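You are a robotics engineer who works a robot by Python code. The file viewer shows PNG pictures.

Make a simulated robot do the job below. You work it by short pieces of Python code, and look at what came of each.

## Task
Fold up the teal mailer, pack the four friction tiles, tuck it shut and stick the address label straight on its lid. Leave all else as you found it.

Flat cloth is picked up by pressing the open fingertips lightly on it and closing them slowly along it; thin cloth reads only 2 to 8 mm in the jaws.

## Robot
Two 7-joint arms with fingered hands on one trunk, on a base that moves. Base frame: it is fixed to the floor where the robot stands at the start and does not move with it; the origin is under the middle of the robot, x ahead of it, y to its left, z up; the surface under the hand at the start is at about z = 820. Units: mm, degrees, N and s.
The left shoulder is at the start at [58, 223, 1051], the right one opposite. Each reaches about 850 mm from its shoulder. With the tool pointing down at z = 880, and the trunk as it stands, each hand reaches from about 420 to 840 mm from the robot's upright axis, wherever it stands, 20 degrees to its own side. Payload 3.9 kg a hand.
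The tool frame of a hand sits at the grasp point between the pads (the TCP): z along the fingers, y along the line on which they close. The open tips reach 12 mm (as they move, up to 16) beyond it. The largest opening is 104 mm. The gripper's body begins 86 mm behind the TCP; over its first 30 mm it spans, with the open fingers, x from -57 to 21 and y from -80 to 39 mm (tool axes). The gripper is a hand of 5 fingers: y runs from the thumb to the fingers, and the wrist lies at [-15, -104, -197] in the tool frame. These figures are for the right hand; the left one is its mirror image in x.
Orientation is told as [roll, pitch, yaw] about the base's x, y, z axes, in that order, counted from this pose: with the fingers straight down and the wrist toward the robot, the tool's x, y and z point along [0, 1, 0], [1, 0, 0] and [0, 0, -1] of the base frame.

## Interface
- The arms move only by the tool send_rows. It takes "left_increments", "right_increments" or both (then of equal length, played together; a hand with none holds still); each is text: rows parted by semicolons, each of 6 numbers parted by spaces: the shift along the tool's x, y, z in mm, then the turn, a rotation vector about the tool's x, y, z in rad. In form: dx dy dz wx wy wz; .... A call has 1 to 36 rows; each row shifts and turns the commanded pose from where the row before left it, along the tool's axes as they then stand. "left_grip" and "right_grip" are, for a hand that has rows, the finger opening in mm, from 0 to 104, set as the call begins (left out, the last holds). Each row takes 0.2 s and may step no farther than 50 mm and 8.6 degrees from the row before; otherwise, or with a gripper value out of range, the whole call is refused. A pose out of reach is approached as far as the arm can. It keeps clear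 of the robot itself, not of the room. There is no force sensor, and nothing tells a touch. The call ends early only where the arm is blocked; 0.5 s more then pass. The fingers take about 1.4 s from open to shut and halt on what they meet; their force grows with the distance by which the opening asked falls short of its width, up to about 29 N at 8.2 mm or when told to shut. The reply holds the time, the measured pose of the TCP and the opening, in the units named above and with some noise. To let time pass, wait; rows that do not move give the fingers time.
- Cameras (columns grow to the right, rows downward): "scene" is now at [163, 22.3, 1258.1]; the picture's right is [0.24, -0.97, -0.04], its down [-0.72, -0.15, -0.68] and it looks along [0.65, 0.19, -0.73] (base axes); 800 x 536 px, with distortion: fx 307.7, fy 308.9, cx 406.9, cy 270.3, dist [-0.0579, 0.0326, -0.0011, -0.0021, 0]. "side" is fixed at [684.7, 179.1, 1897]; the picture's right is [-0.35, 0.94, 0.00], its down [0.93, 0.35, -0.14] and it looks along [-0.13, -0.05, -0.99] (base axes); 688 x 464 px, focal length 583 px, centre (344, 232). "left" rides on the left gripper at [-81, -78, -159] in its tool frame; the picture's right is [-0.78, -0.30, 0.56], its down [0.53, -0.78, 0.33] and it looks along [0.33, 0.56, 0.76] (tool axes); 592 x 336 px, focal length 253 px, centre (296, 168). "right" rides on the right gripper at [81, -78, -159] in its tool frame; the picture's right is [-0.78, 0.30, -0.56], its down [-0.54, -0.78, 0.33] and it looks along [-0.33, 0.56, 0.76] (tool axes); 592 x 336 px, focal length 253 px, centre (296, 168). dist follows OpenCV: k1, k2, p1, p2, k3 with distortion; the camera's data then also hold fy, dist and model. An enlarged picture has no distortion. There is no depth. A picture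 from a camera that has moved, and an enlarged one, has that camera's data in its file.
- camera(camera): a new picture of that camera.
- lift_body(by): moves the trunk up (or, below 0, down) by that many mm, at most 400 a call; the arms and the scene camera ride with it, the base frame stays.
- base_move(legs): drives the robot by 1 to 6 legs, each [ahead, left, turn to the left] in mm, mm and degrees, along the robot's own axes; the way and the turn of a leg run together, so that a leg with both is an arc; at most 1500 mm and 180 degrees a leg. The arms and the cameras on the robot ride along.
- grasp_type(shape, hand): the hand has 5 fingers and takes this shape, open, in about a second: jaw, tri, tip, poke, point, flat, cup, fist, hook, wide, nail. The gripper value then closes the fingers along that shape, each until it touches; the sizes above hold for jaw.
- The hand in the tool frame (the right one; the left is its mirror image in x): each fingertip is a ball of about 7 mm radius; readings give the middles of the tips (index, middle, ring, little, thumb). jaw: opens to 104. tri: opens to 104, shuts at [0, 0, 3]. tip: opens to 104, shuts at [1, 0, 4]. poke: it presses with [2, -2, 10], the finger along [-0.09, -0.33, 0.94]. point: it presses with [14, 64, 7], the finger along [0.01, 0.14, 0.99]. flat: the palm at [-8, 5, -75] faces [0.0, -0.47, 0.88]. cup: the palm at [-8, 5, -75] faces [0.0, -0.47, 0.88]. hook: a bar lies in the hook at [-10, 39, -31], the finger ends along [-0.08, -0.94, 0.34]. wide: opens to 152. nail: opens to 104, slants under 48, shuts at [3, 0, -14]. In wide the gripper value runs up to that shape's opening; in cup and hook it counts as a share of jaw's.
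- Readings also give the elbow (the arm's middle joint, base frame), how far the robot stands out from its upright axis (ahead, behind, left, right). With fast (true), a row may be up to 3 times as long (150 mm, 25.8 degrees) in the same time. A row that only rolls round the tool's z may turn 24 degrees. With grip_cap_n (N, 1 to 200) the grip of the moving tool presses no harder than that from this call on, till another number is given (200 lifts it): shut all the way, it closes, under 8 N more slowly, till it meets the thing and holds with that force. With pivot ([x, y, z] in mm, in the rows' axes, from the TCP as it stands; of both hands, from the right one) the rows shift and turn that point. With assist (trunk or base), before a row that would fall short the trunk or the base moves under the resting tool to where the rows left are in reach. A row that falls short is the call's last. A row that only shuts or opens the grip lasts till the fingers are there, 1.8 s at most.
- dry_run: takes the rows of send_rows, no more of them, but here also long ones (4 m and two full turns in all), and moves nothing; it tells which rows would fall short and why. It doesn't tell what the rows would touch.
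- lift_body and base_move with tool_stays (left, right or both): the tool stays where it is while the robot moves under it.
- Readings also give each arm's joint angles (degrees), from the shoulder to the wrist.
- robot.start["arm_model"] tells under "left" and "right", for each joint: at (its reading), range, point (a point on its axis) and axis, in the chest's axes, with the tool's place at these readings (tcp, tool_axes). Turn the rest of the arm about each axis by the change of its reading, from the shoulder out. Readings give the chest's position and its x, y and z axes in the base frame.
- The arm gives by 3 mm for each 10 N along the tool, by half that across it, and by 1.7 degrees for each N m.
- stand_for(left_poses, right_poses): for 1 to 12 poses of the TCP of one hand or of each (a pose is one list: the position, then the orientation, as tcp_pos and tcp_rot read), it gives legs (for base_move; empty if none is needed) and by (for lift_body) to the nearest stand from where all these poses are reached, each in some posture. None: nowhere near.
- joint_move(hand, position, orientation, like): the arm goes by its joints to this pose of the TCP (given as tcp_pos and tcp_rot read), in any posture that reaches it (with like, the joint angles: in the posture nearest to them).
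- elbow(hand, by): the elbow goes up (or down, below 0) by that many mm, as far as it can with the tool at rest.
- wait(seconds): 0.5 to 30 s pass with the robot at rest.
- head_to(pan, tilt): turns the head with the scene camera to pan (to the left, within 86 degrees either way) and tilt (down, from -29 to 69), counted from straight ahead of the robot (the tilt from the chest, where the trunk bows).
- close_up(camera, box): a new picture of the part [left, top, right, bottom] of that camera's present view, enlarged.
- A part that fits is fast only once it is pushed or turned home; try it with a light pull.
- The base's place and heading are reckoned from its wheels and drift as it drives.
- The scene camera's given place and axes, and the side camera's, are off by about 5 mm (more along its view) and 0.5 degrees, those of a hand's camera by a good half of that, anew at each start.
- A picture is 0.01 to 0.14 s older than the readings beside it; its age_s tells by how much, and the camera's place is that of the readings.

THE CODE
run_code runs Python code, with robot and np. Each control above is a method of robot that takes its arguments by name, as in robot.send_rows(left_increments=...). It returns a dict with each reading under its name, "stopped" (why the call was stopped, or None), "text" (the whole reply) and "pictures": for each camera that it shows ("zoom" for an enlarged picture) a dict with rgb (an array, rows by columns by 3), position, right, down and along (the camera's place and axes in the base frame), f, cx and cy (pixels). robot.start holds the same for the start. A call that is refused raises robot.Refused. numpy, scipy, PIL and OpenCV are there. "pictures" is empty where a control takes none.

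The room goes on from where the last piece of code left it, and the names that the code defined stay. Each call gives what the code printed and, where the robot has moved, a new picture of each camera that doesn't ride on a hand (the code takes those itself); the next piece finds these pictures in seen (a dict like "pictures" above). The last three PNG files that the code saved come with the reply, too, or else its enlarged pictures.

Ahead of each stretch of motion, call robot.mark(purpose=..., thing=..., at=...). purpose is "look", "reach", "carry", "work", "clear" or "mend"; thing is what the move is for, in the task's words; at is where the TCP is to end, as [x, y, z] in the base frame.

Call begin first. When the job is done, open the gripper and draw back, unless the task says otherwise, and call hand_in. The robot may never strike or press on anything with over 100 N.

Request:
begin()

```text
The code runs in /workdir/runs/start0.
clock: 0.0
left_tcp_pos: [445.3, 271.2, 1037.7]
left_tcp_rot: [-0.1, 0.0, 0.0]
left_opening: 103.9
left_shape: jaw
left_fingertips: [[-6.1, 57.8, 3.0], [10.7, 59.3, 3.1], [28.3, 59.6, -0.3], [42.8, 56.5, -19.3], [0.0, -59.1, 2.1]]
left_joint angles: [86.2, 54.0, -31.3, 121.9, 72.8, -115.2, 49.4]
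left_elbow: [257.4, 482.4, 1022.1]
right_tcp_pos: [504.1, -107.0, 1025.7]
right_tcp_rot: [0.0, 0.1, 0.0]
right_opening: 103.6
right_shape: jaw
right_fingertips: [[5.9, 57.5, 3.0], [-11.3, 59.0, 4.2], [-28.1, 58.6, 0.4], [-43.0, 56.3, -19.2], [-0.2, -58.5, 2.2]]
right_joint angles: [99.3, 30.1, -55.6, 110.0, -117.1, 111.5, -115.2]
right_elbow: [349.7, -372.7, 1062.9]
trunk travel left (down, up): [-175.0, 216.0]
robot x, y, heading: [1.4, -1.0, -0.2]
stands out: [580.0, 424.0, 563.0, 447.0]
chest position: [20.1, 1.4, 1056.7]
chest axes: [[0.9857, -0.0001, -0.1685], [0.0, 1.0, -0.0008], [0.1685, 0.0008, 0.9857]]
head pan, tilt: [13.8, 37.7]
at 0 s; pictures: scene, side
```

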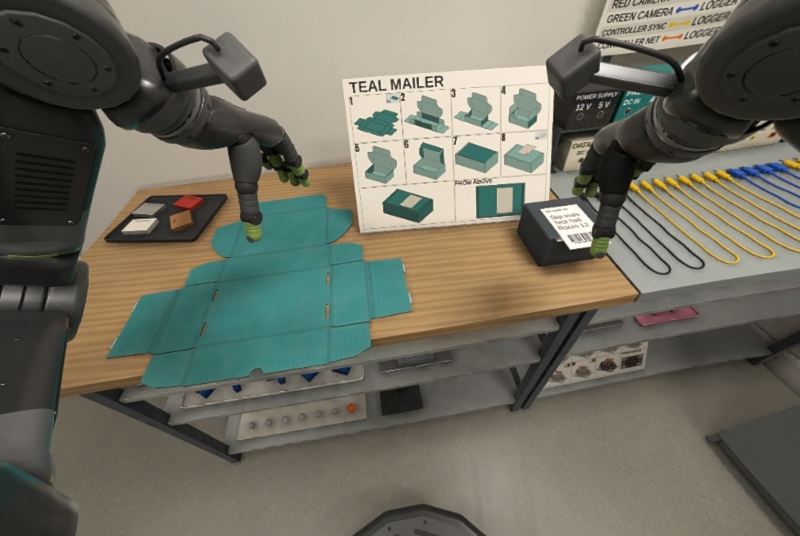

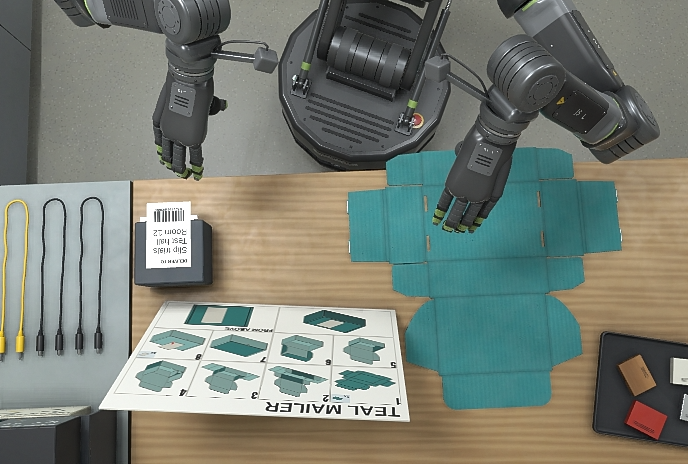

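```python
from PIL import Image
import numpy as np, cv2, json
def save(p,name):
    Image.fromarray(p['rgb']).save(name)
r=robot.close_up(camera='scene',box=[335,55,565,240]); z1=r['pictures']['zoom']; save(z1,'a.png'); print(z1['rgb'].shape)
r=robot.close_up(camera='scene',box=[90,170,430,400]); z2=r['pictures']['zoom']; save(z2,'b.png')
r=robot.close_up(camera='side',box=[330,130,650,430]); z3=r['pictures']['zoom']; save(z3,'c.png')
print(r['text'])
print(robot.start.keys())
print(json.dumps(robot.start['arm_model']))
```

```text
(538, 800, 3)
1.55 times; it has an f, cx and cy of its own
dict_keys(['stopped', 'text', 'clock', 'left_tcp_pos', 'left_tcp_rot', 'left_opening', 'left_shape', 'left_fingertips', 'left_joint angles', 'left_elbow', 'right_tcp_pos', 'right_tcp_rot', 'right_opening', 'right_shape', 'right_fingertips', 'right_joint angles', 'right_elbow', 'trunk travel left (down, up)', 'robot x, y, heading', 'stands out', 'chest position', 'chest axes', 'head pan, tilt', 'pictures', 'arm_model'])
{"left": {"at": [86.17, 54.03, -31.26, 121.89, 72.75, -115.25, 49.38], "range": [[-66.0, 170.0], [-23.0, 147.0], [-147.0, 147.0], [2.0, 144.0], [-164.0, 164.0], [-115.0, 115.0], [-172.0, 172.0]], "point": [[37.8, 152.7, 0.5], [37.8, 222.2, 0.5], [95.4, 301.8, -3.1], [239.3, 481.3, 4.8], [263.3, 425.3, 82.6], [282.5, 284.1, 230.8], [322.5, 284.1, 193.2]], "axis": [[0.0001, -1.0, -0.0008], [0.0648, -0.0008, 0.9979], [-0.586, -0.8094, 0.0374], [0.6569, -0.5016, -0.563], [-0.0933, 0.6868, -0.7208], [-0.5199, -0.651, -0.5531], [-0.7283, -0.0007, 0.6853]], "slides": [false, false, false, false, false, false, false], "tcp": [418.8, 269.3, 54.1], "tool_axes": [[-0.0005, 1.0, 0.0005], [0.9856, 0.0004, 0.1692], [0.1692, 0.0006, -0.9856]]}, "right": {"at": [99.31, 30.12, -55.59,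 109.99, -117.15, 111.46, -115.19], "range": [[-66.0, 170.0], [-23.0, 147.0], [-147.0, 147.0], [2.0, 144.0], [-164.0, 164.0], [-115.0, 115.0], [-172.0, 172.0]], "point": [[37.9, -154.4, 0.3], [37.9, -223.9, 0.2], [121.7, -273.2, 14.1], [323.8, -374.0, 59.0], [342.5, -297.1, 118.2], [343.5, -124.0, 229.2], [383.5, -123.9, 191.5]], "axis": [[0.0001, -1.0, -0.0008], [0.1637, 0.0008, -0.9865], [0.8534, -0.5017, 0.1412], [-0.4147, -0.4895, 0.7671], [0.005, 0.8417, 0.5399], [-0.6205, 0.426, -0.6584], [0.728, 0.0008, -0.6855]], "slides": [false, false, false, false, false, false, false], "tcp": [479.7, -108.8, 52.4], "tool_axes": [[-0.0003, 1.0, 0.0008], [0.9856, 0.0001, 0.1689], [0.1689, 0.0009, -0.9856]]}}
at 0 s; pictures: a.png, b.png, c.png
```

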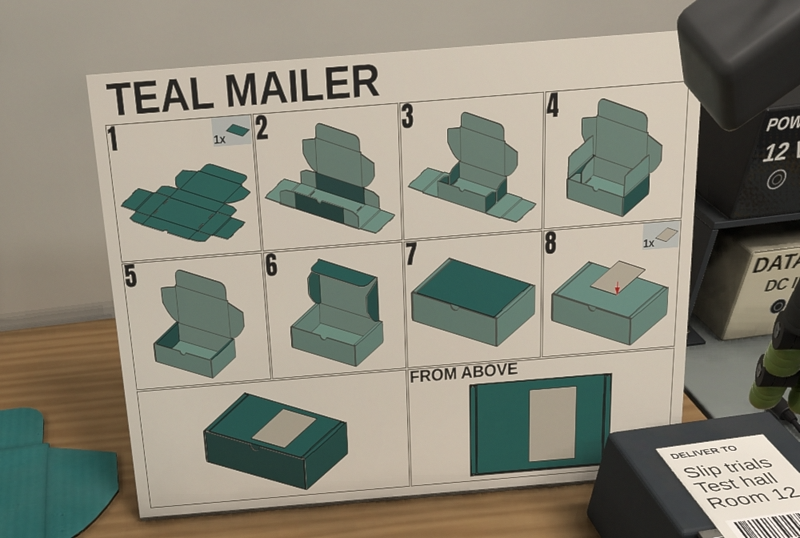

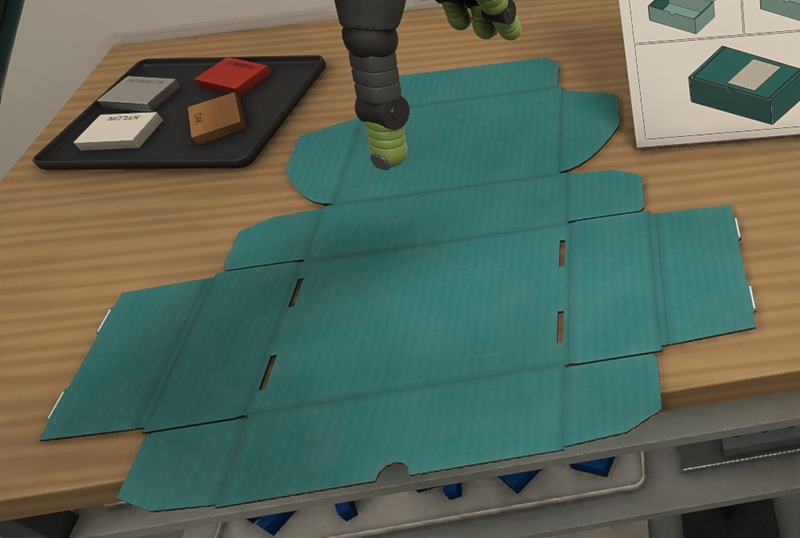

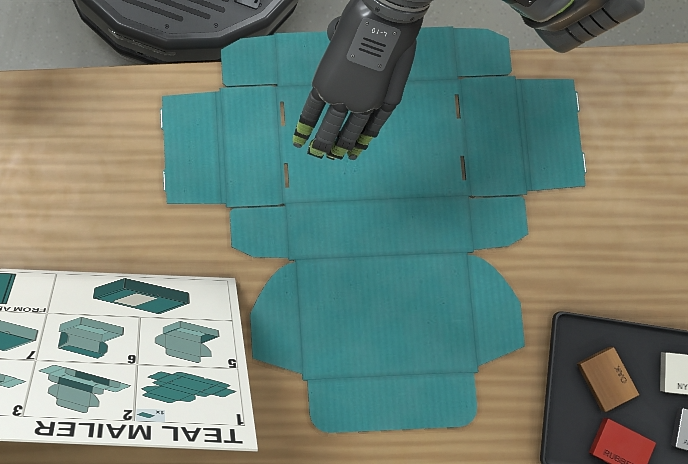

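```python
r=robot.close_up(camera='scene',box=[345,85,455,160]); save(r['pictures']['zoom'],'a.png');print(r['text'])
r=robot.close_up(camera='scene',box=[445,78,555,152]); save(r['pictures']['zoom'],'b.png')
r=robot.close_up(camera='scene',box=[345,130,455,205]); save(r['pictures']['zoom'],'c.png')
```

```text
6.96 times; it has an f, cx and cy of its own
at 0 s; pictures: a.png, b.png, c.png
```

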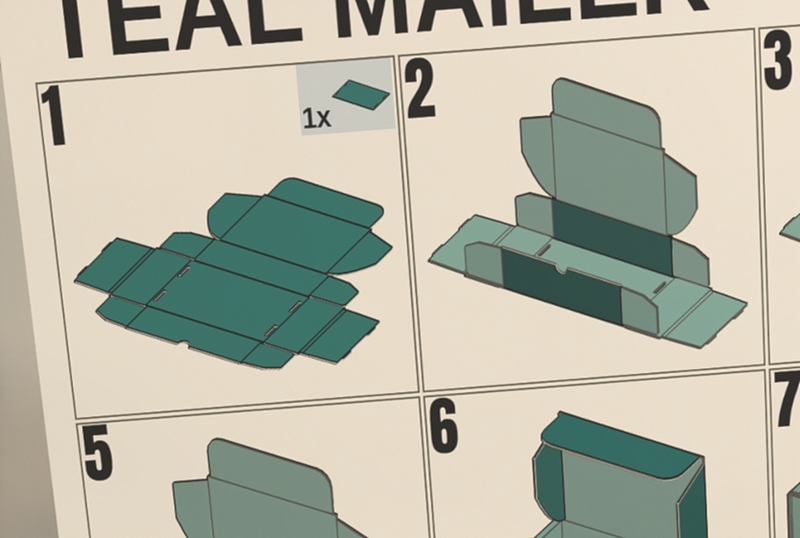

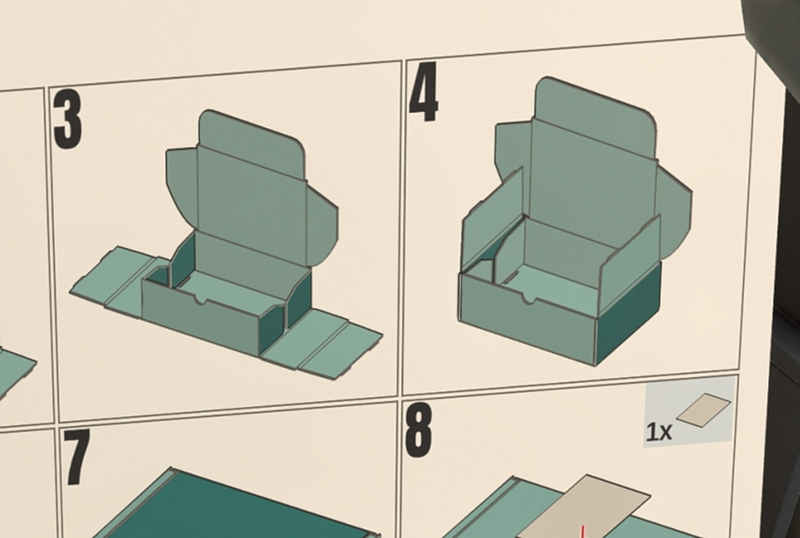

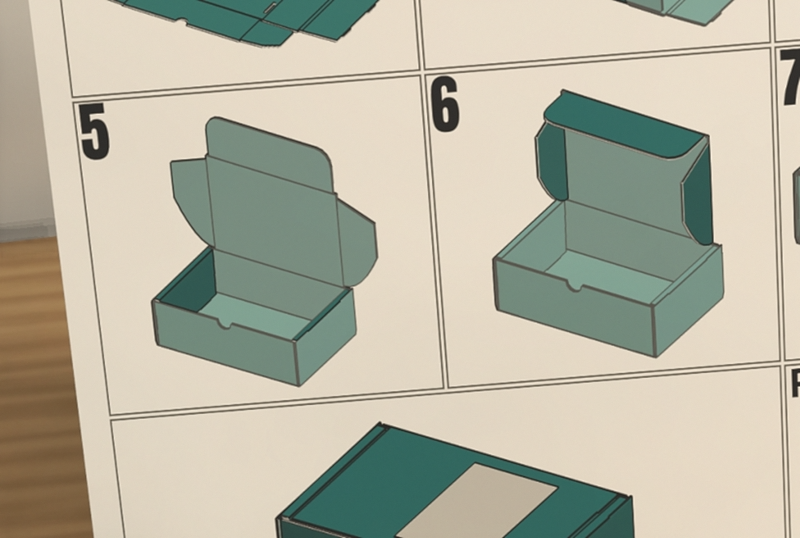

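```python
r=robot.close_up(camera='scene',box=[445,125,560,225]); save(r['pictures']['zoom'],'a.png');print(r['text'])
r=robot.close_up(camera='scene',box=[505,185,625,275]); save(r['pictures']['zoom'],'b.png')
r=robot.close_up(camera='side',box=[110,185,260,300]); save(r['pictures']['zoom'],'c.png')
```

```text
5.24 times; it has an f, cx and cy of its own
at 0 s; pictures: a.png, b.png, c.png
```

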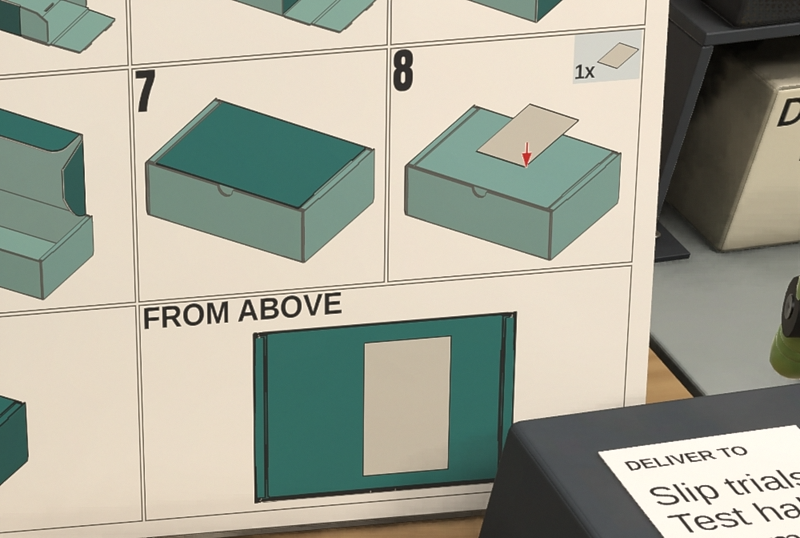

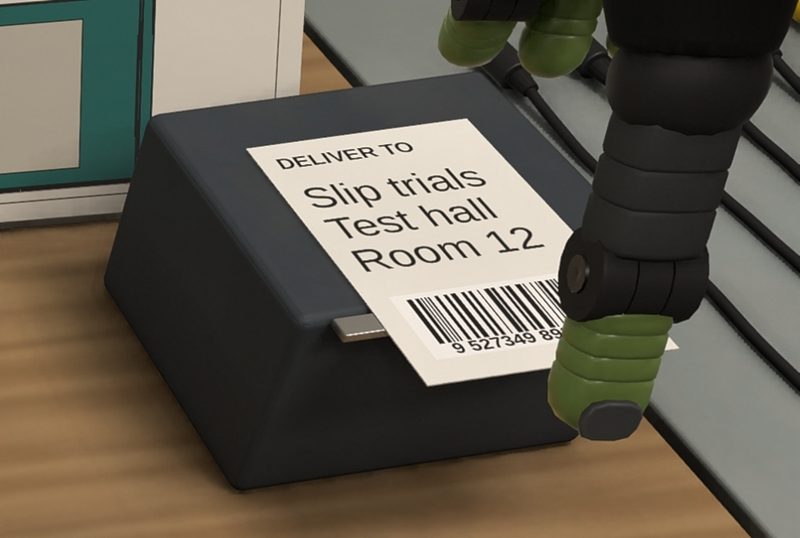

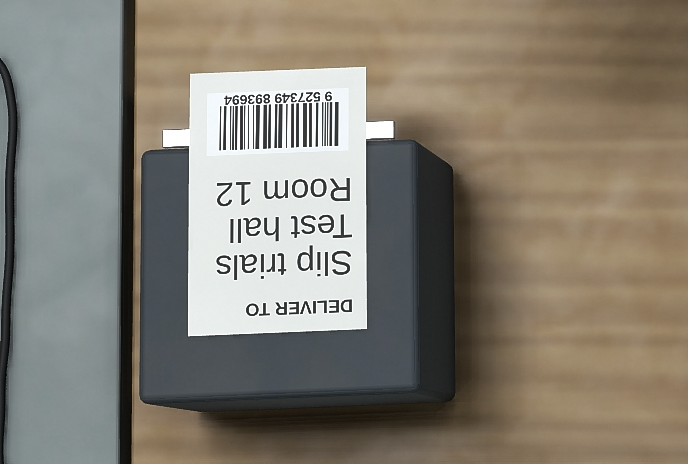

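```python
for k,p in robot.start['pictures'].items():
    print(k,{a:b for a,b in p.items() if a!='rgb'})
print({a:b for a,b in z2.items() if a!='rgb'})
print({a:b for a,b in z3.items() if a!='rgb'})
def camR(p): return np.array([p['right'],p['down'],p['along']],float)
def K(p): return np.array([[p['f'],0,p['cx']],[0,p.get('fy',p['f']),p['cy']],[0,0,1]],float)
def proj(p,X):
    X=np.atleast_2d(np.array(X,float)); c=(X-np.array(p['position']))@camR(p).T
    x=c[:,0]/c[:,2]; y=c[:,1]/c[:,2]
    d=p.get('dist')
    if d is not None and np.any(d):
        k1,k2,p1,p2,k3=d; r2=x*x+y*y; f=1+k1*r2+k2*r2*r2+k3*r2**3
        x,y=x*f+2*p1*x*y+p2*(r2+2*x*x), y*f+p1*(r2+2*y*y)+2*p2*x*y
    return np.stack([x*p['f']+p['cx'],y*p.get('fy',p['f'])+p['cy']],1)
def ray(p,uv):
    d=p.get('dist')
    if d is not None and np.any(d):
        x,y=cv2.undistortPoints(np.array([[uv]],float),K(p),np.array(d,float))[0,0]
    else:
        x=(uv[0]-p['cx'])/p['f']; y=(uv[1]-p['cy'])/p.get('fy',p['f'])
    v=np.array([x,y,1])@camR(p); return np.array(p['position'],float), v/np.linalg.norm(v)
def onz(p,uv,z):
    o,v=ray(p,uv); return o+v*(z-o[2])/v[2]
def tri(*obs):
    A=np.zeros((3,3));b=np.zeros(3);rs=[]
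    for p,uv in obs:
        o,v=ray(p,uv); M=np.eye(3)-np.outer(v,v); A+=M; b+=M@o; rs.append((o,M))
    X=np.linalg.solve(A,b); return X,[round(float(np.linalg.norm(M@(X-o))),1) for o,M in rs]
np.set_printoptions(precision=1,suppress=True,linewidth=160)
pairs={'Rinner front':((756,328),(162,96)),'Rinner back':((731,206),(167,204)),'Linner front':((40,440),(574,80)),'Linner back':((122,293),(585,186)),
'slotR1':((561,327),(282.5,114)),'slotR2':((562,253),(286.5,175)),'slotL1':((268,372),(457.5,106)),'slotL2':((296,292),(463,167.5)),
'lidearR':((617,95),(252.5,358))}
for k,(a,b) in pairs.items(): print(k,tri((z2,a),(z3,b)), onz(z2,a,822), onz(z3,b,822))
```

```text
scene {'position': array([ 163. ,   22.3, 1258.1]), 'right': array([ 0.2356, -0.9711, -0.0395]), 'down': array([-0.7188, -0.1467, -0.6795]), 'along': array([ 0.654 ,  0.1885, -0.7326]), 'f': 307.7, 'cx': 406.9, 'cy': 270.3, 'fy': 308.9, 'dist': array([-0.0579,  0.0326, -0.0011, -0.0021,  0.    ]), 'model': 'radial', 'age_s': 0.022}
right {'position': array([ 426.8,  -26.7, 1186.2]), 'right': array([ 0.2986, -0.7757,  0.5561]), 'down': array([-0.7775, -0.5356, -0.3295]), 'along': array([ 0.5534, -0.334 , -0.763 ]), 'f': 253.3, 'cx': 296.0, 'cy': 168.0, 'age_s': 0.033}
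left {'position': array([ 367.3,  190.2, 1196.3]), 'right': array([-0.2957, -0.7768, -0.5561]), 'down': array([-0.7773,  0.534 , -0.3326]), 'along': array([ 0.5553,  0.3339, -0.7617]), 'f': 253.3, 'cx': 296.0, 'cy': 168.0, 'age_s': 0.038}
side {'position': array([ 684.7,  179.1, 1897. ]), 'right': array([-0.3507,  0.9365,  0.    ]), 'down': array([ 0.9268,  0.3471, -0.1435]), 'along': array([-0.1344, -0.0503, -0.9896]), 'f': 583.4, 'cx': 344.0, 'cy': 232.0, 'age_s': 0.015}
{'position': array([ 163. ,   22.3, 1258.1]), 'right': array([ 0.2356, -0.9711, -0.0395]), 'down': array([-0.7188, -0.1467, -0.6795]), 'along': array([ 0.654 ,  0.1885, -0.7326]), 'f': 709.2, 'cx': 744.7, 'cy': 233.4, 'age_s': 0.022}
{'position': array([ 684.7,  179.1, 1897. ]), 'right': array([-0.3507,  0.9365,  0.    ]), 'down': array([ 0.9268,  0.3471, -0.1435]), 'along': array([-0.1344, -0.0503, -0.9896]), 'f': 902.3, 'cx': 155.9, 'cy': 157.8, 'age_s': 0.015}
Rinner front (array([463.9, 104.5, 816.9]), [0.0, 0.0]) [460.4 103.5 822. ] [465.  104.8 822. ]
Rinner back (array([586. , 155.8, 817.2]), [0.5, 0.5]) [581.6 153.9 822. ] [586.3 156.4 822. ]
Linner front (array([267.6, 570.5, 817.4]), [0.9, 0.9]) [266.  565.8 822. ] [270.2 568.2 822. ]
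Linner back (array([388.6, 620.2, 818.5]), [0.9, 0.9]) [386.4 616.6 822. ] [390.3 618.1 822. ]
slotR1 (array([433.4, 250.1, 817.6]), [0.4, 0.4]) [430.5 248.2 822. ] [434.6 249.4 822. ]
slotR2 (array([502.6, 279.2, 819.3]), [0.4, 0.4]) [500.4 278.  822. ] [503.3 278.6 822. ]
slotL1 (array([349.2, 446.4, 819.3]), [0.9, 0.9]) [347.6 444.7 822. ] [350.8 445.1 822. ]
slotL2 (array([419.1, 475.6, 819.6]), [0.7, 0.7]) [417.4 473.8 822. ] [420.3 474.3 822. ]
lidearR (array([720.3, 313. , 818.6]), [0.1, 0.1]) [716.  310.6 822. ] [720.2 312.7 822. ]
at 0 s; pictures: none, as the robot has not moved
```

```python
from PIL import ImageDraw
def frame(ang,o):
    a=np.radians(ang); return np.array([[np.cos(a),-np.sin(a),0],[np.sin(a),np.cos(a),0],[0,0,1]]),np.array(o,float)
def rect(p,Fr,z,ur,vr,s=2,grid=20,name=None):
    R,o=Fr
    us=np.arange(ur[1],ur[0],-1/s); vs=np.arange(vr[1],vr[0],-1/s)
    V,U=np.meshgrid(vs,us)
    P=np.stack([U.ravel(),V.ravel(),np.zeros(U.size)],1)@R.T+o; P[:,2]=z
    uv=proj(p,P).astype(np.float32).reshape(U.shape+(2,))
    im=cv2.remap(p['rgb'],uv[...,0]-0.5,uv[...,1]-0.5,cv2.INTER_CUBIC)
    I=Image.fromarray(im); d=ImageDraw.Draw(I,'RGBA')
    if grid:
        for u in range(int(np.ceil(ur[0]/grid))*grid,int(ur[1])+1,grid):
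            y=(ur[1]-u)*s; d.line([(0,y),(I.width,y)],fill=(255,255,0,60)); d.text((2,y-10),str(u),fill=(255,255,0,255))
        for v in range(int(np.ceil(vr[0]/grid))*grid,int(vr[1])+1,grid):
            x=(vr[1]-v)*s; d.line([(x,0),(x,I.height)],fill=(255,255,0,60)); d.text((x+1,2),str(v),fill=(255,255,0,255))
    if name: I.save(name)
    return I
F0=frame(22.8,[426,363,0])
rect(z3,F0,818.5,(-170,400),(-300,300),2,20,'a.png')
rect(z2,F0,818.5,(-170,400),(-300,300),2,20,'b.png')
```

```text
at 0 s; pictures: a.png, b.png
```

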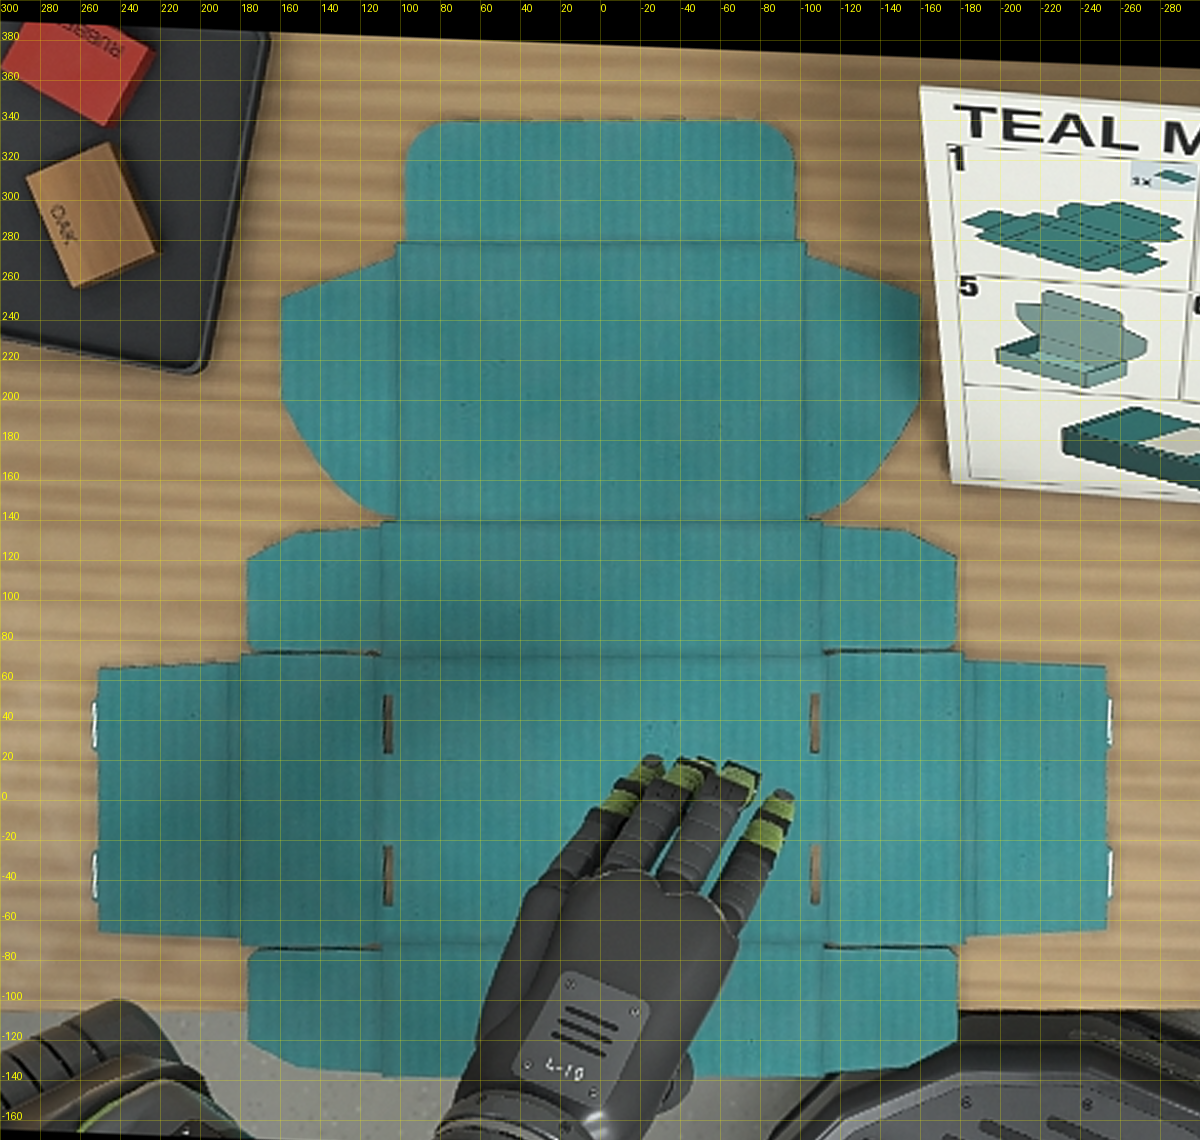

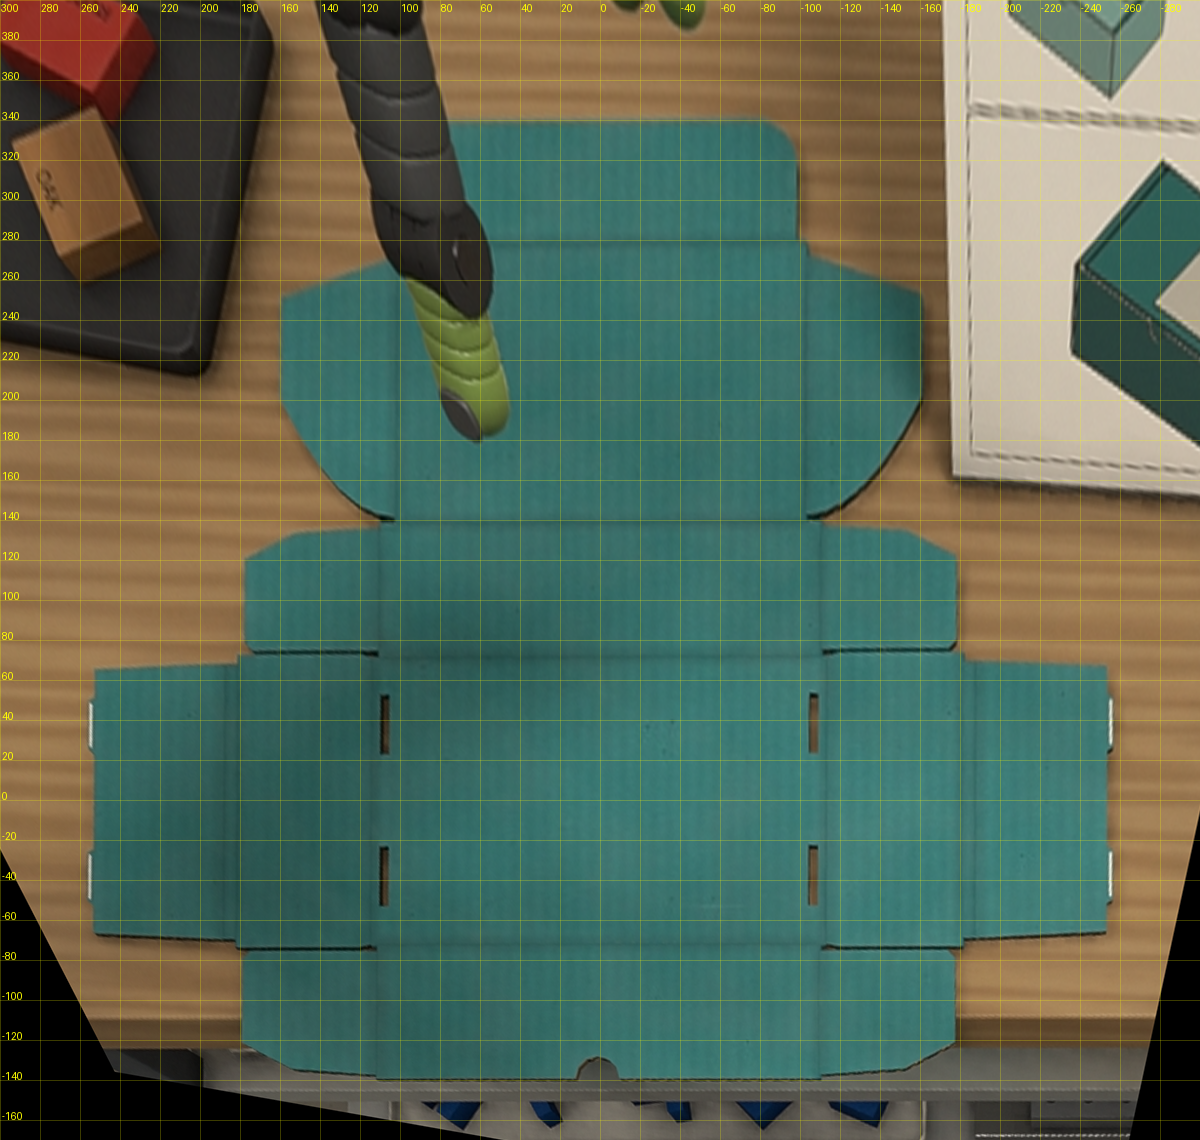

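```python
r=robot.close_up(camera='scene',box=[95,170,235,260]); zt=r['pictures']['zoom']; save(zt,'a.png')
r=robot.close_up(camera='scene',box=[190,100,340,250]); save(r['pictures']['zoom'],'b.png')
rect(robot.start['pictures']['side'],F0,817,(-700,480),(-900,500),0.8,100,'c.png')
```

```text
at 0 s; pictures: a.png, b.png, c.png
```

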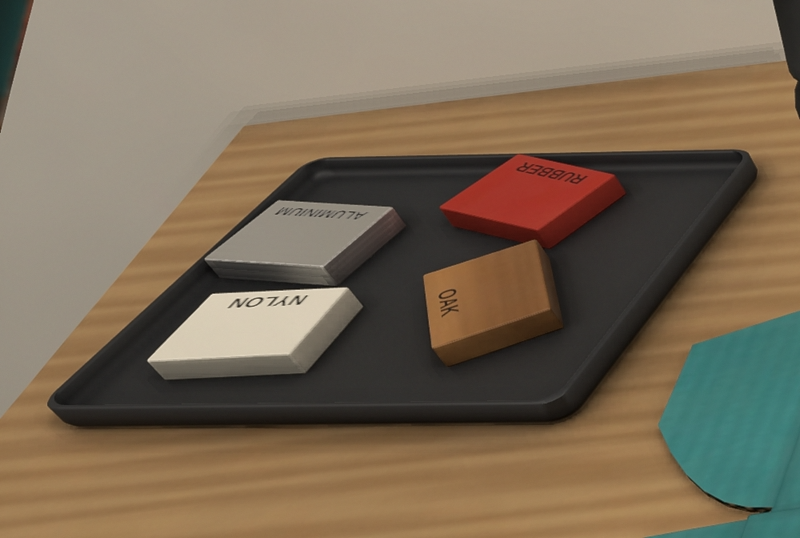

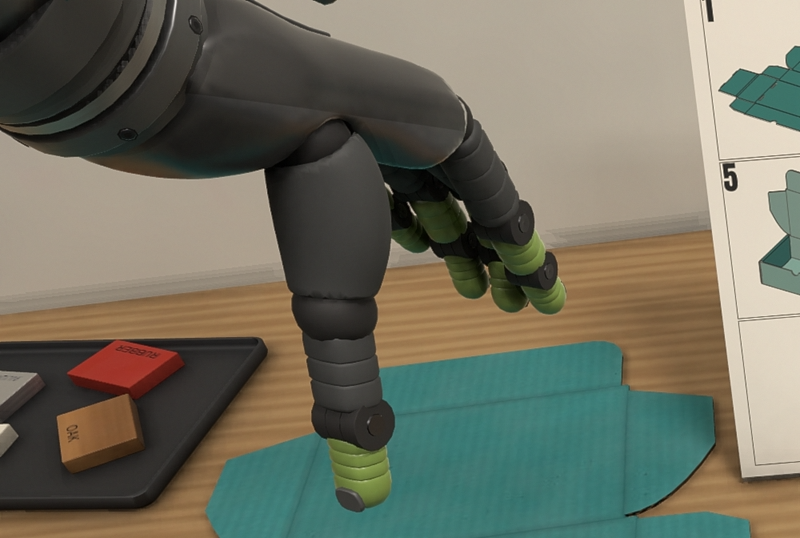

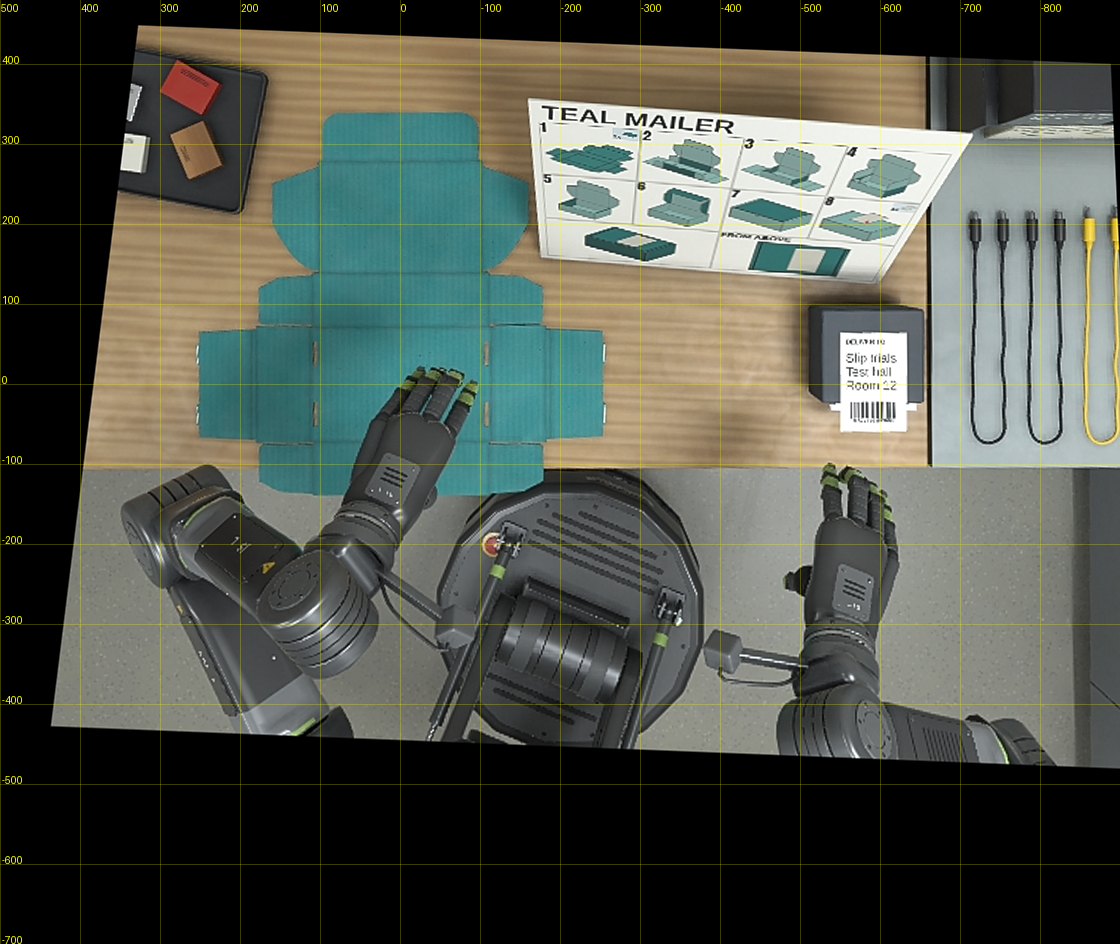

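```python
pl=robot.camera(camera='left')['pictures']['left']; pr=robot.camera(camera='right')['pictures']['right']
Image.fromarray(np.vstack([cv2.resize(pl['rgb'],None,fx=1.5,fy=1.5),cv2.resize(pr['rgb'],None,fx=1.5,fy=1.5)])).save('a.png')
r=robot.close_up(camera='scene',box=[540,110,680,270]); save(r['pictures']['zoom'],'b.png')
r=robot.close_up(camera='side',box=[120,60,260,190]); save(r['pictures']['zoom'],'c.png')
```

```text
at 0 s; pictures: a.png, b.png, c.png
```

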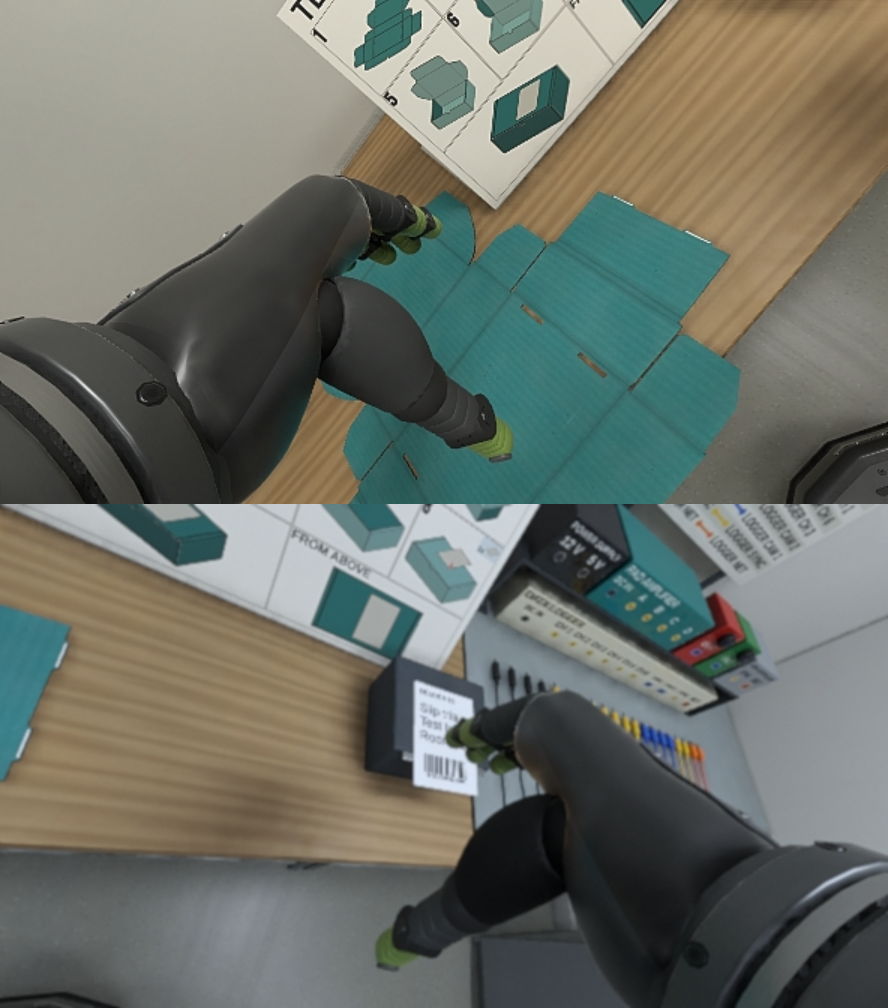

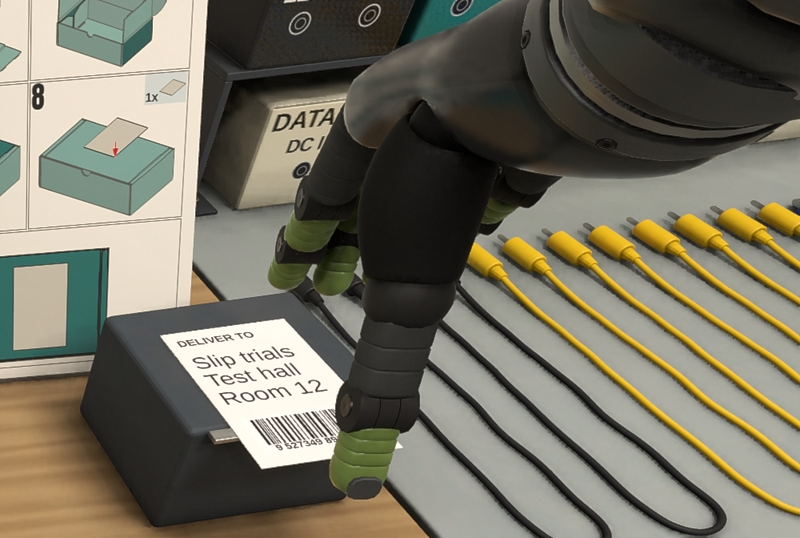

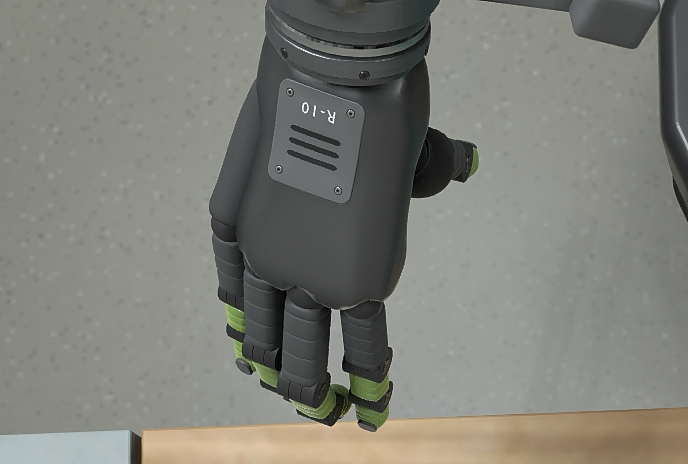

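```python
r=robot.close_up(camera='scene',box=[350,245,440,330]); za=r['pictures']['zoom']; save(za,'a.png')
r=robot.close_up(camera='scene',box=[95,290,215,395]); zb=r['pictures']['zoom']; save(zb,'b.png')
r=robot.close_up(camera='left',box=[370,115,500,235]); zc=r['pictures']['zoom']; save(zc,'c.png')
```

```text
at 0 s; pictures: a.png, b.png, c.png
```

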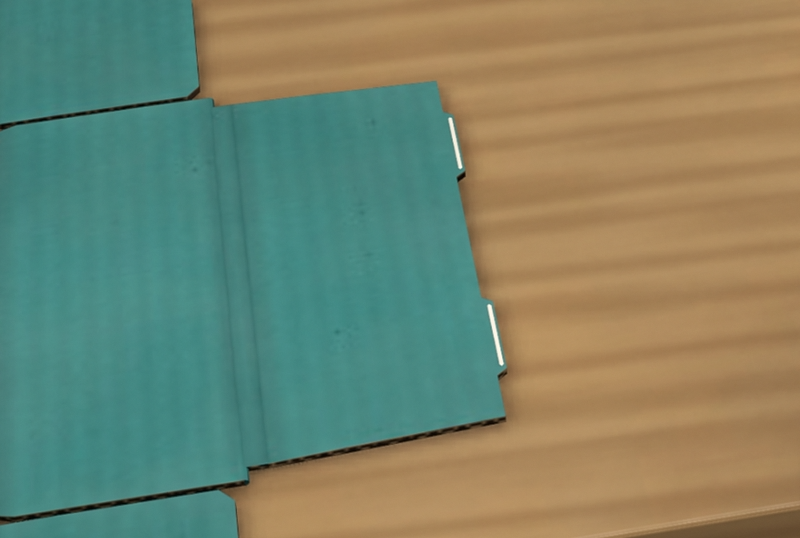

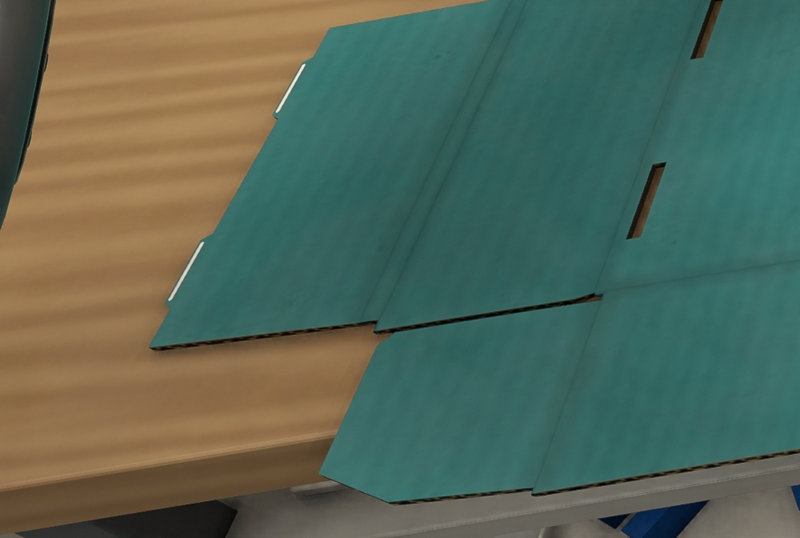

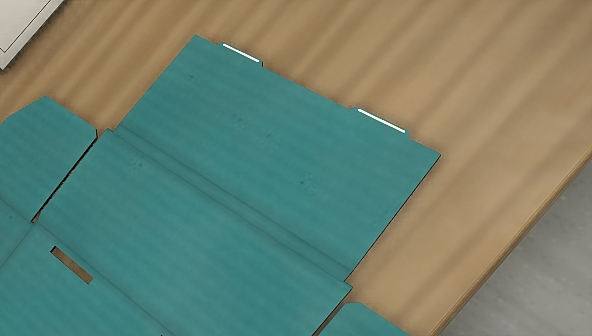

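```python
from scipy.spatial.transform import Rotation as Rot, Slerp
from scipy.optimize import least_squares
AM=robot.start['arm_model']
T0=np.array([[0,1,0],[1,0,0],[0,0,-1]],float).T   # columns = tool axes in base
def rpy2R(rpy): return Rot.from_euler('xyz',rpy,degrees=True).as_matrix()@T0
def R2rpy(R): return Rot.from_matrix(R@T0.T).as_euler('xyz',degrees=True)
def rv(a,th):
    a=np.array(a,float); a/=np.linalg.norm(a); th=np.radians(th); Kx=np.array([[0,-a[2],a[1]],[a[2],0,-a[0]],[-a[1],a[0],0]])
    return np.eye(3)+np.sin(th)*Kx+(1-np.cos(th))*Kx@Kx
def fk(h,q,full=False):
    m=AM[h]; R=np.eye(3); t=np.zeros(3); pts=[]
    for i in range(7):
        p=np.array(m['point'][i]); pts.append(R@p+t)
        Ri=rv(m['axis'][i],q[i]-m['at'][i]); t=t+R@(p-Ri@p); R=R@Ri
    P=R@np.array(m['tcp'])+t; RR=R@np.array(m['tool_axes']).T
    return (P,RR,np.array(pts)) if full else (P,RR)
S=dict(robot.start)
def chest(s=None):
    s=s or S; return np.array(s['chest axes'],float).T,np.array(s['chest position'],float)
for h in ('left','right'):
    Rc,pc=chest(); P,R,pts=fk(h,S[h+'_joint angles'],True); print(Rc@P+pc,S[h+'_tcp_pos'],R2rpy(Rc@R)); print(pts@Rc.T+pc)
def ik(h,P,R,q0,ch=None,w=0.02):
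    Rc,pc=ch or chest(); Pl=Rc.T@(np.array(P)-pc); Rl=Rc.T@R
    rg=np.array(AM[h]['range']); q0=np.clip(q0,rg[:,0]+0.5,rg[:,1]-0.5)
    def f(q):
        p,r=fk(h,q); return np.r_[p-Pl,Rot.from_matrix(r@Rl.T).as_rotvec()*200,w*(q-q0)]
    s=least_squares(f,q0,bounds=(rg[:,0],rg[:,1]),max_nfev=60)
    return s.x,np.linalg.norm(s.fun[:6])
def ori(yaw=0,pitch=0,roll=0):
    # in box frame; pitch>0: fingers tilt toward the hand's forward (tool +y); roll about the hand's forward direction
    return rv([0,0,1],yaw)@rv([0,1,0],-pitch)@rv([1,0,0],roll)@T0
import time
for D in (520,570,620):
    ch=(chest()[0],np.array([-D+19,0,1056.7]))
    print('D',D)
    for nm,h,P,o in [('hold','right',[0,-20,825],(60,0)),('hold90','right',[0,-20,825],(90,0)),('hold0','right',[0,-20,825],(0,0)),('front','left',[-80,40,830],(0,35)),('frontup','left',[0,40,880],(0,0)),
        ('side','left',[0,200,825],(-90,0)),('side-20','left',[0,200,825],(-90,-30)),('sidein','left',[0,105,835],(-90,0)),('wing','left',[220,130,825],(-90,0)),('back','left',[100,40,870],(0,0)),('tuck','left',[300,0,825],(0,0)),('tile','left',[300,260,830],(0,0)),('yaw90','left',[0,200,825],(60,0))]:
        q,e=ik(h,P,ori(*o),np.array(AM[h]['at']),ch); print('  ',nm,round(e,1),q, (ch[0]@fk(h,q,True)[2][3]+ch[1]))
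```

```text
[ 442.   270.2 1039.2] [445.3, 271.2, 1037.7] [-0.  -0.  -0.1]
[[  57.4  154.1 1050.7]
 [  57.4  223.6 1050.6]
 [ 113.7  303.2 1037.3]
 [ 256.9  482.6 1020.8]
 [ 293.7  426.6 1093.5]
 [ 337.5  285.4 1236.4]
 [ 370.5  285.3 1192.6]]
[ 501.5 -107.3 1027.4] [504.1, -107.0, 1025.7] [-0.  0.  0.]
[[  57.5 -153.  1050.7]
 [  57.5 -222.5 1050.7]
 [ 142.5 -271.8 1050.3]
 [ 349.3 -372.5 1060.5]
 [ 377.6 -295.5 1115.7]
 [ 397.3 -122.3 1224.7]
 [ 430.3 -122.2 1180.8]]
D 520
   hold 0.2 [  95.4   33.2  -89.5   99.5  -98.6   52.1 -172. ] [-179.3 -386.6 1029.9]
   hold90 25.7 [ 129.3   13.9 -147.    88.6 -164.   -31.8  -98.2] [-176.7 -291.8 1195. ]
   hold0 0.0 [  80.9   21.2  -73.7  107.1 -141.1   96.  -104.8] [-165.9 -324.2  955.7]
   front 0.0 [  63.4   25.6  -86.9  135.5  -17.7 -108.2   81.4] [-217.5  345.7  872.1]
   frontup 0.0 [  78.6   20.7  -60.6  109.4   39.2 -105.3   66.7] [-168.1  321.6  948. ]
   side 0.0 [ 61.6  36.7 -31.9  86.6  87.5 -97.  -54.5] [-241.1  409.3  898.4]
   side-20 0.0 [  76.6   32.6  -55.1   88.5   73.9 -105.1  -42.4] [-197.   385.2  950.2]
   sidein 0.0 [ 65.9  28.  -39.1  88.6  83.7 -92.7 -44. ] [-209.2  364.7  899.9]
   wing 45.3 [ 94.9   3.6 -49.8   7.3  86.3 -79.3 -89.9] [-135.7  227.6 1036.5]
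   back 0.0 [ 81.8  15.9 -60.8  85.8  37.8 -91.6  54.8] [-156.1  295.4  962.1]
   tuck 44.5 [ 93.1 -14.6 -49.8   7.3  31.3 -46.1  27.1] [-151.   124.8 1028.2]
   tile 22.1 [ 93.9   6.6 -36.6   7.4  38.2 -49.   -2.2] [-136.8  248.  1034.5]
   yaw90 0.0 [  91.    35.1  -84.3  105.6   52.9 -115.   122.4] [-187.   394.3 1011. ]
D 570
   hold 15.6 [ 107.7   27.8 -107.    91.   -90.1   39.6 -172. ] [-217.1 -359.9 1087.2]
   hold90 29.3 [ 124.    11.2 -147.    74.1 -164.   -40.7  -97.8] [-212.1 -276.9 1169. ]
   hold0 0.0 [  82.4   19.1  -73.1   96.  -140.5   89.9 -111. ] [-210.1 -312.7  962.7]
   front 0.0 [ 63.3  26.8 -80.8 128.2 -14.1 -98.7  79.3] [-269.   352.5  874.8]
   frontup 0.0 [ 80.5  18.8 -60.4  98.3  38.7 -98.9  60.6] [-212.   311.4  956.7]
   side 0.0 [ 68.7  30.9 -34.5  71.2  84.8 -97.5 -61.8] [-259.   380.8  917.5]
   side-20 0.0 [  80.7   26.8  -56.3   73.4   71.4 -103.3  -50.8] [-226.3  355.1  964.1]
   sidein 0.0 [ 71.3  22.6 -39.7  73.5  82.  -93.2 -52.1] [-235.7  336.6  918.7]
   wing 79.0 [ 95.    3.6 -56.6   7.3  92.9 -71.7 -90.9] [-185.8  226.2 1035.3]
   back 0.0 [ 84.8  11.5 -60.8  71.   38.3 -84.6  48.4] [-197.4  270.7  977.3]
   tuck 81.6 [ 91.9 -13.5 -46.1   7.3  26.6 -39.2  27.5] [-199.4  131.7 1022.4]
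   tile 59.5 [ 92.8   6.1 -36.    7.3  36.2 -41.4  -0.6] [-187.   245.2 1028.2]
   yaw90 0.0 [  85.    30.   -74.7   93.4   43.  -115.   110.4] [-228.3  369.2  981.9]
D 620
   hold 33.2 [ 108.1   23.6 -109.2   82.8  -90.1   37.1 -172. ] [-258.3 -337.7 1089.9]
   hold90 32.9 [ 117.2    7.4 -147.    56.  -164.   -51.1  -96.5] [-247.5 -255.5 1133.3]
   hold0 0.0 [  84.1   15.7  -72.6   83.4 -139.5   83.7 -117.5] [-253.1 -294.1  971. ]
   front 0.0 [ 63.9  26.5 -76.2 119.8 -11.2 -90.2  77.4] [-315.8  351.   878.3]
   frontup 0.0 [ 82.8  15.8 -60.5  85.7  38.5 -92.4  54.6] [-254.4  294.6  967.9]
   side 0.0 [ 77.   23.9 -36.5  51.5  81.4 -97.3 -71.6] [-276.4  343.9  948.5]
   side-20 0.0 [  85.5   19.1  -56.9   54.2   68.2 -100.6  -61. ] [-255.4  313.5  984.6]
   sidein 0.0 [ 78.1  16.1 -39.9  54.3  79.7 -93.  -62.3] [-261.8  300.5  948.3]
   wing 113.3 [ 94.2   3.  -48.8   7.3  85.1 -65.  -92. ] [-235.9  224.1 1033. ]
   back 0.0 [ 88.9   5.1 -60.8  52.   39.6 -76.1  40.5] [-239.6  233.7  999.4]
   tuck 120.6 [ 90.5 -13.1 -31.4   7.3  11.6 -33.5  26.9] [-248.2  137.6 1017.4]
   tile 98.8 [ 91.8   5.6 -35.4   7.3  33.9 -34.6   1.2] [-237.3  242.8 1022.4]
   yaw90 0.0 [  78.5   21.8  -60.9   79.5   27.6 -114.1   95.7] [-270.2  327.6  948.1]
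at 0 s; pictures: none, as the robot has not moved
```

```python
ha=robot.close_up(camera='scene',box=[190,100,340,250])['pictures']['zoom']
hb=robot.close_up(camera='left',box=[130,100,400,320])['pictures']['zoom']
hc=robot.close_up(camera='side',box=[400,40,560,240])['pictures']['zoom']
def tips(h,s=None):
    s=s or S; R=rpy2R(s[h+'_tcp_rot']); return np.array(s[h+'_fingertips'])@R.T+np.array(s[h+'_tcp_pos'])
def draw(p,pts,name=None,sc=1,rad=None,lines=(),ticks=True):
    I=Image.fromarray(p['rgb']).resize((int(p['rgb'].shape[1]*sc),int(p['rgb'].shape[0]*sc)),Image.BICUBIC); d=ImageDraw.Draw(I,'RGBA')
    for X in (np.atleast_2d(pts) if len(pts) else []):
        x,y=proj(p,X)[0]*sc; dep=(X-p['position'])@p['along']; r=(rad or 0)*p['f']/dep*sc
        d.line([(x-3,y),(x+3,y)],fill=(255,0,0)); d.line([(x,y-3),(x,y+3)],fill=(255,0,0))
        if rad: d.ellipse([x-r,y-r,x+r,y+r],outline=(255,0,0))
    for L in lines:
        uv=proj(p,L)*sc; d.line([tuple(a) for a in uv],fill=(255,60,0,220))
    if ticks:
        for x in range(0,p['rgb'].shape[1],50): d.line([(x*sc,0),(x*sc,6)],fill=(255,255,0)); d.text((x*sc+2,4),str(x),fill=(255,255,0))
        for y in range(0,p['rgb'].shape[0],50): d.line([(0,y*sc),(6,y*sc)],fill=(255,255,0)); d.text((7,y*sc-4),str(y),fill=(255,255,0))
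    if name: I.save(name)
    return I
draw(ha,tips('left'),'a.png',rad=7); draw(hb,tips('left'),'b.png',rad=7); draw(hc,tips('left'),'c.png',rad=7)
```

```text
at 0 s; pictures: a.png, b.png, c.png
```

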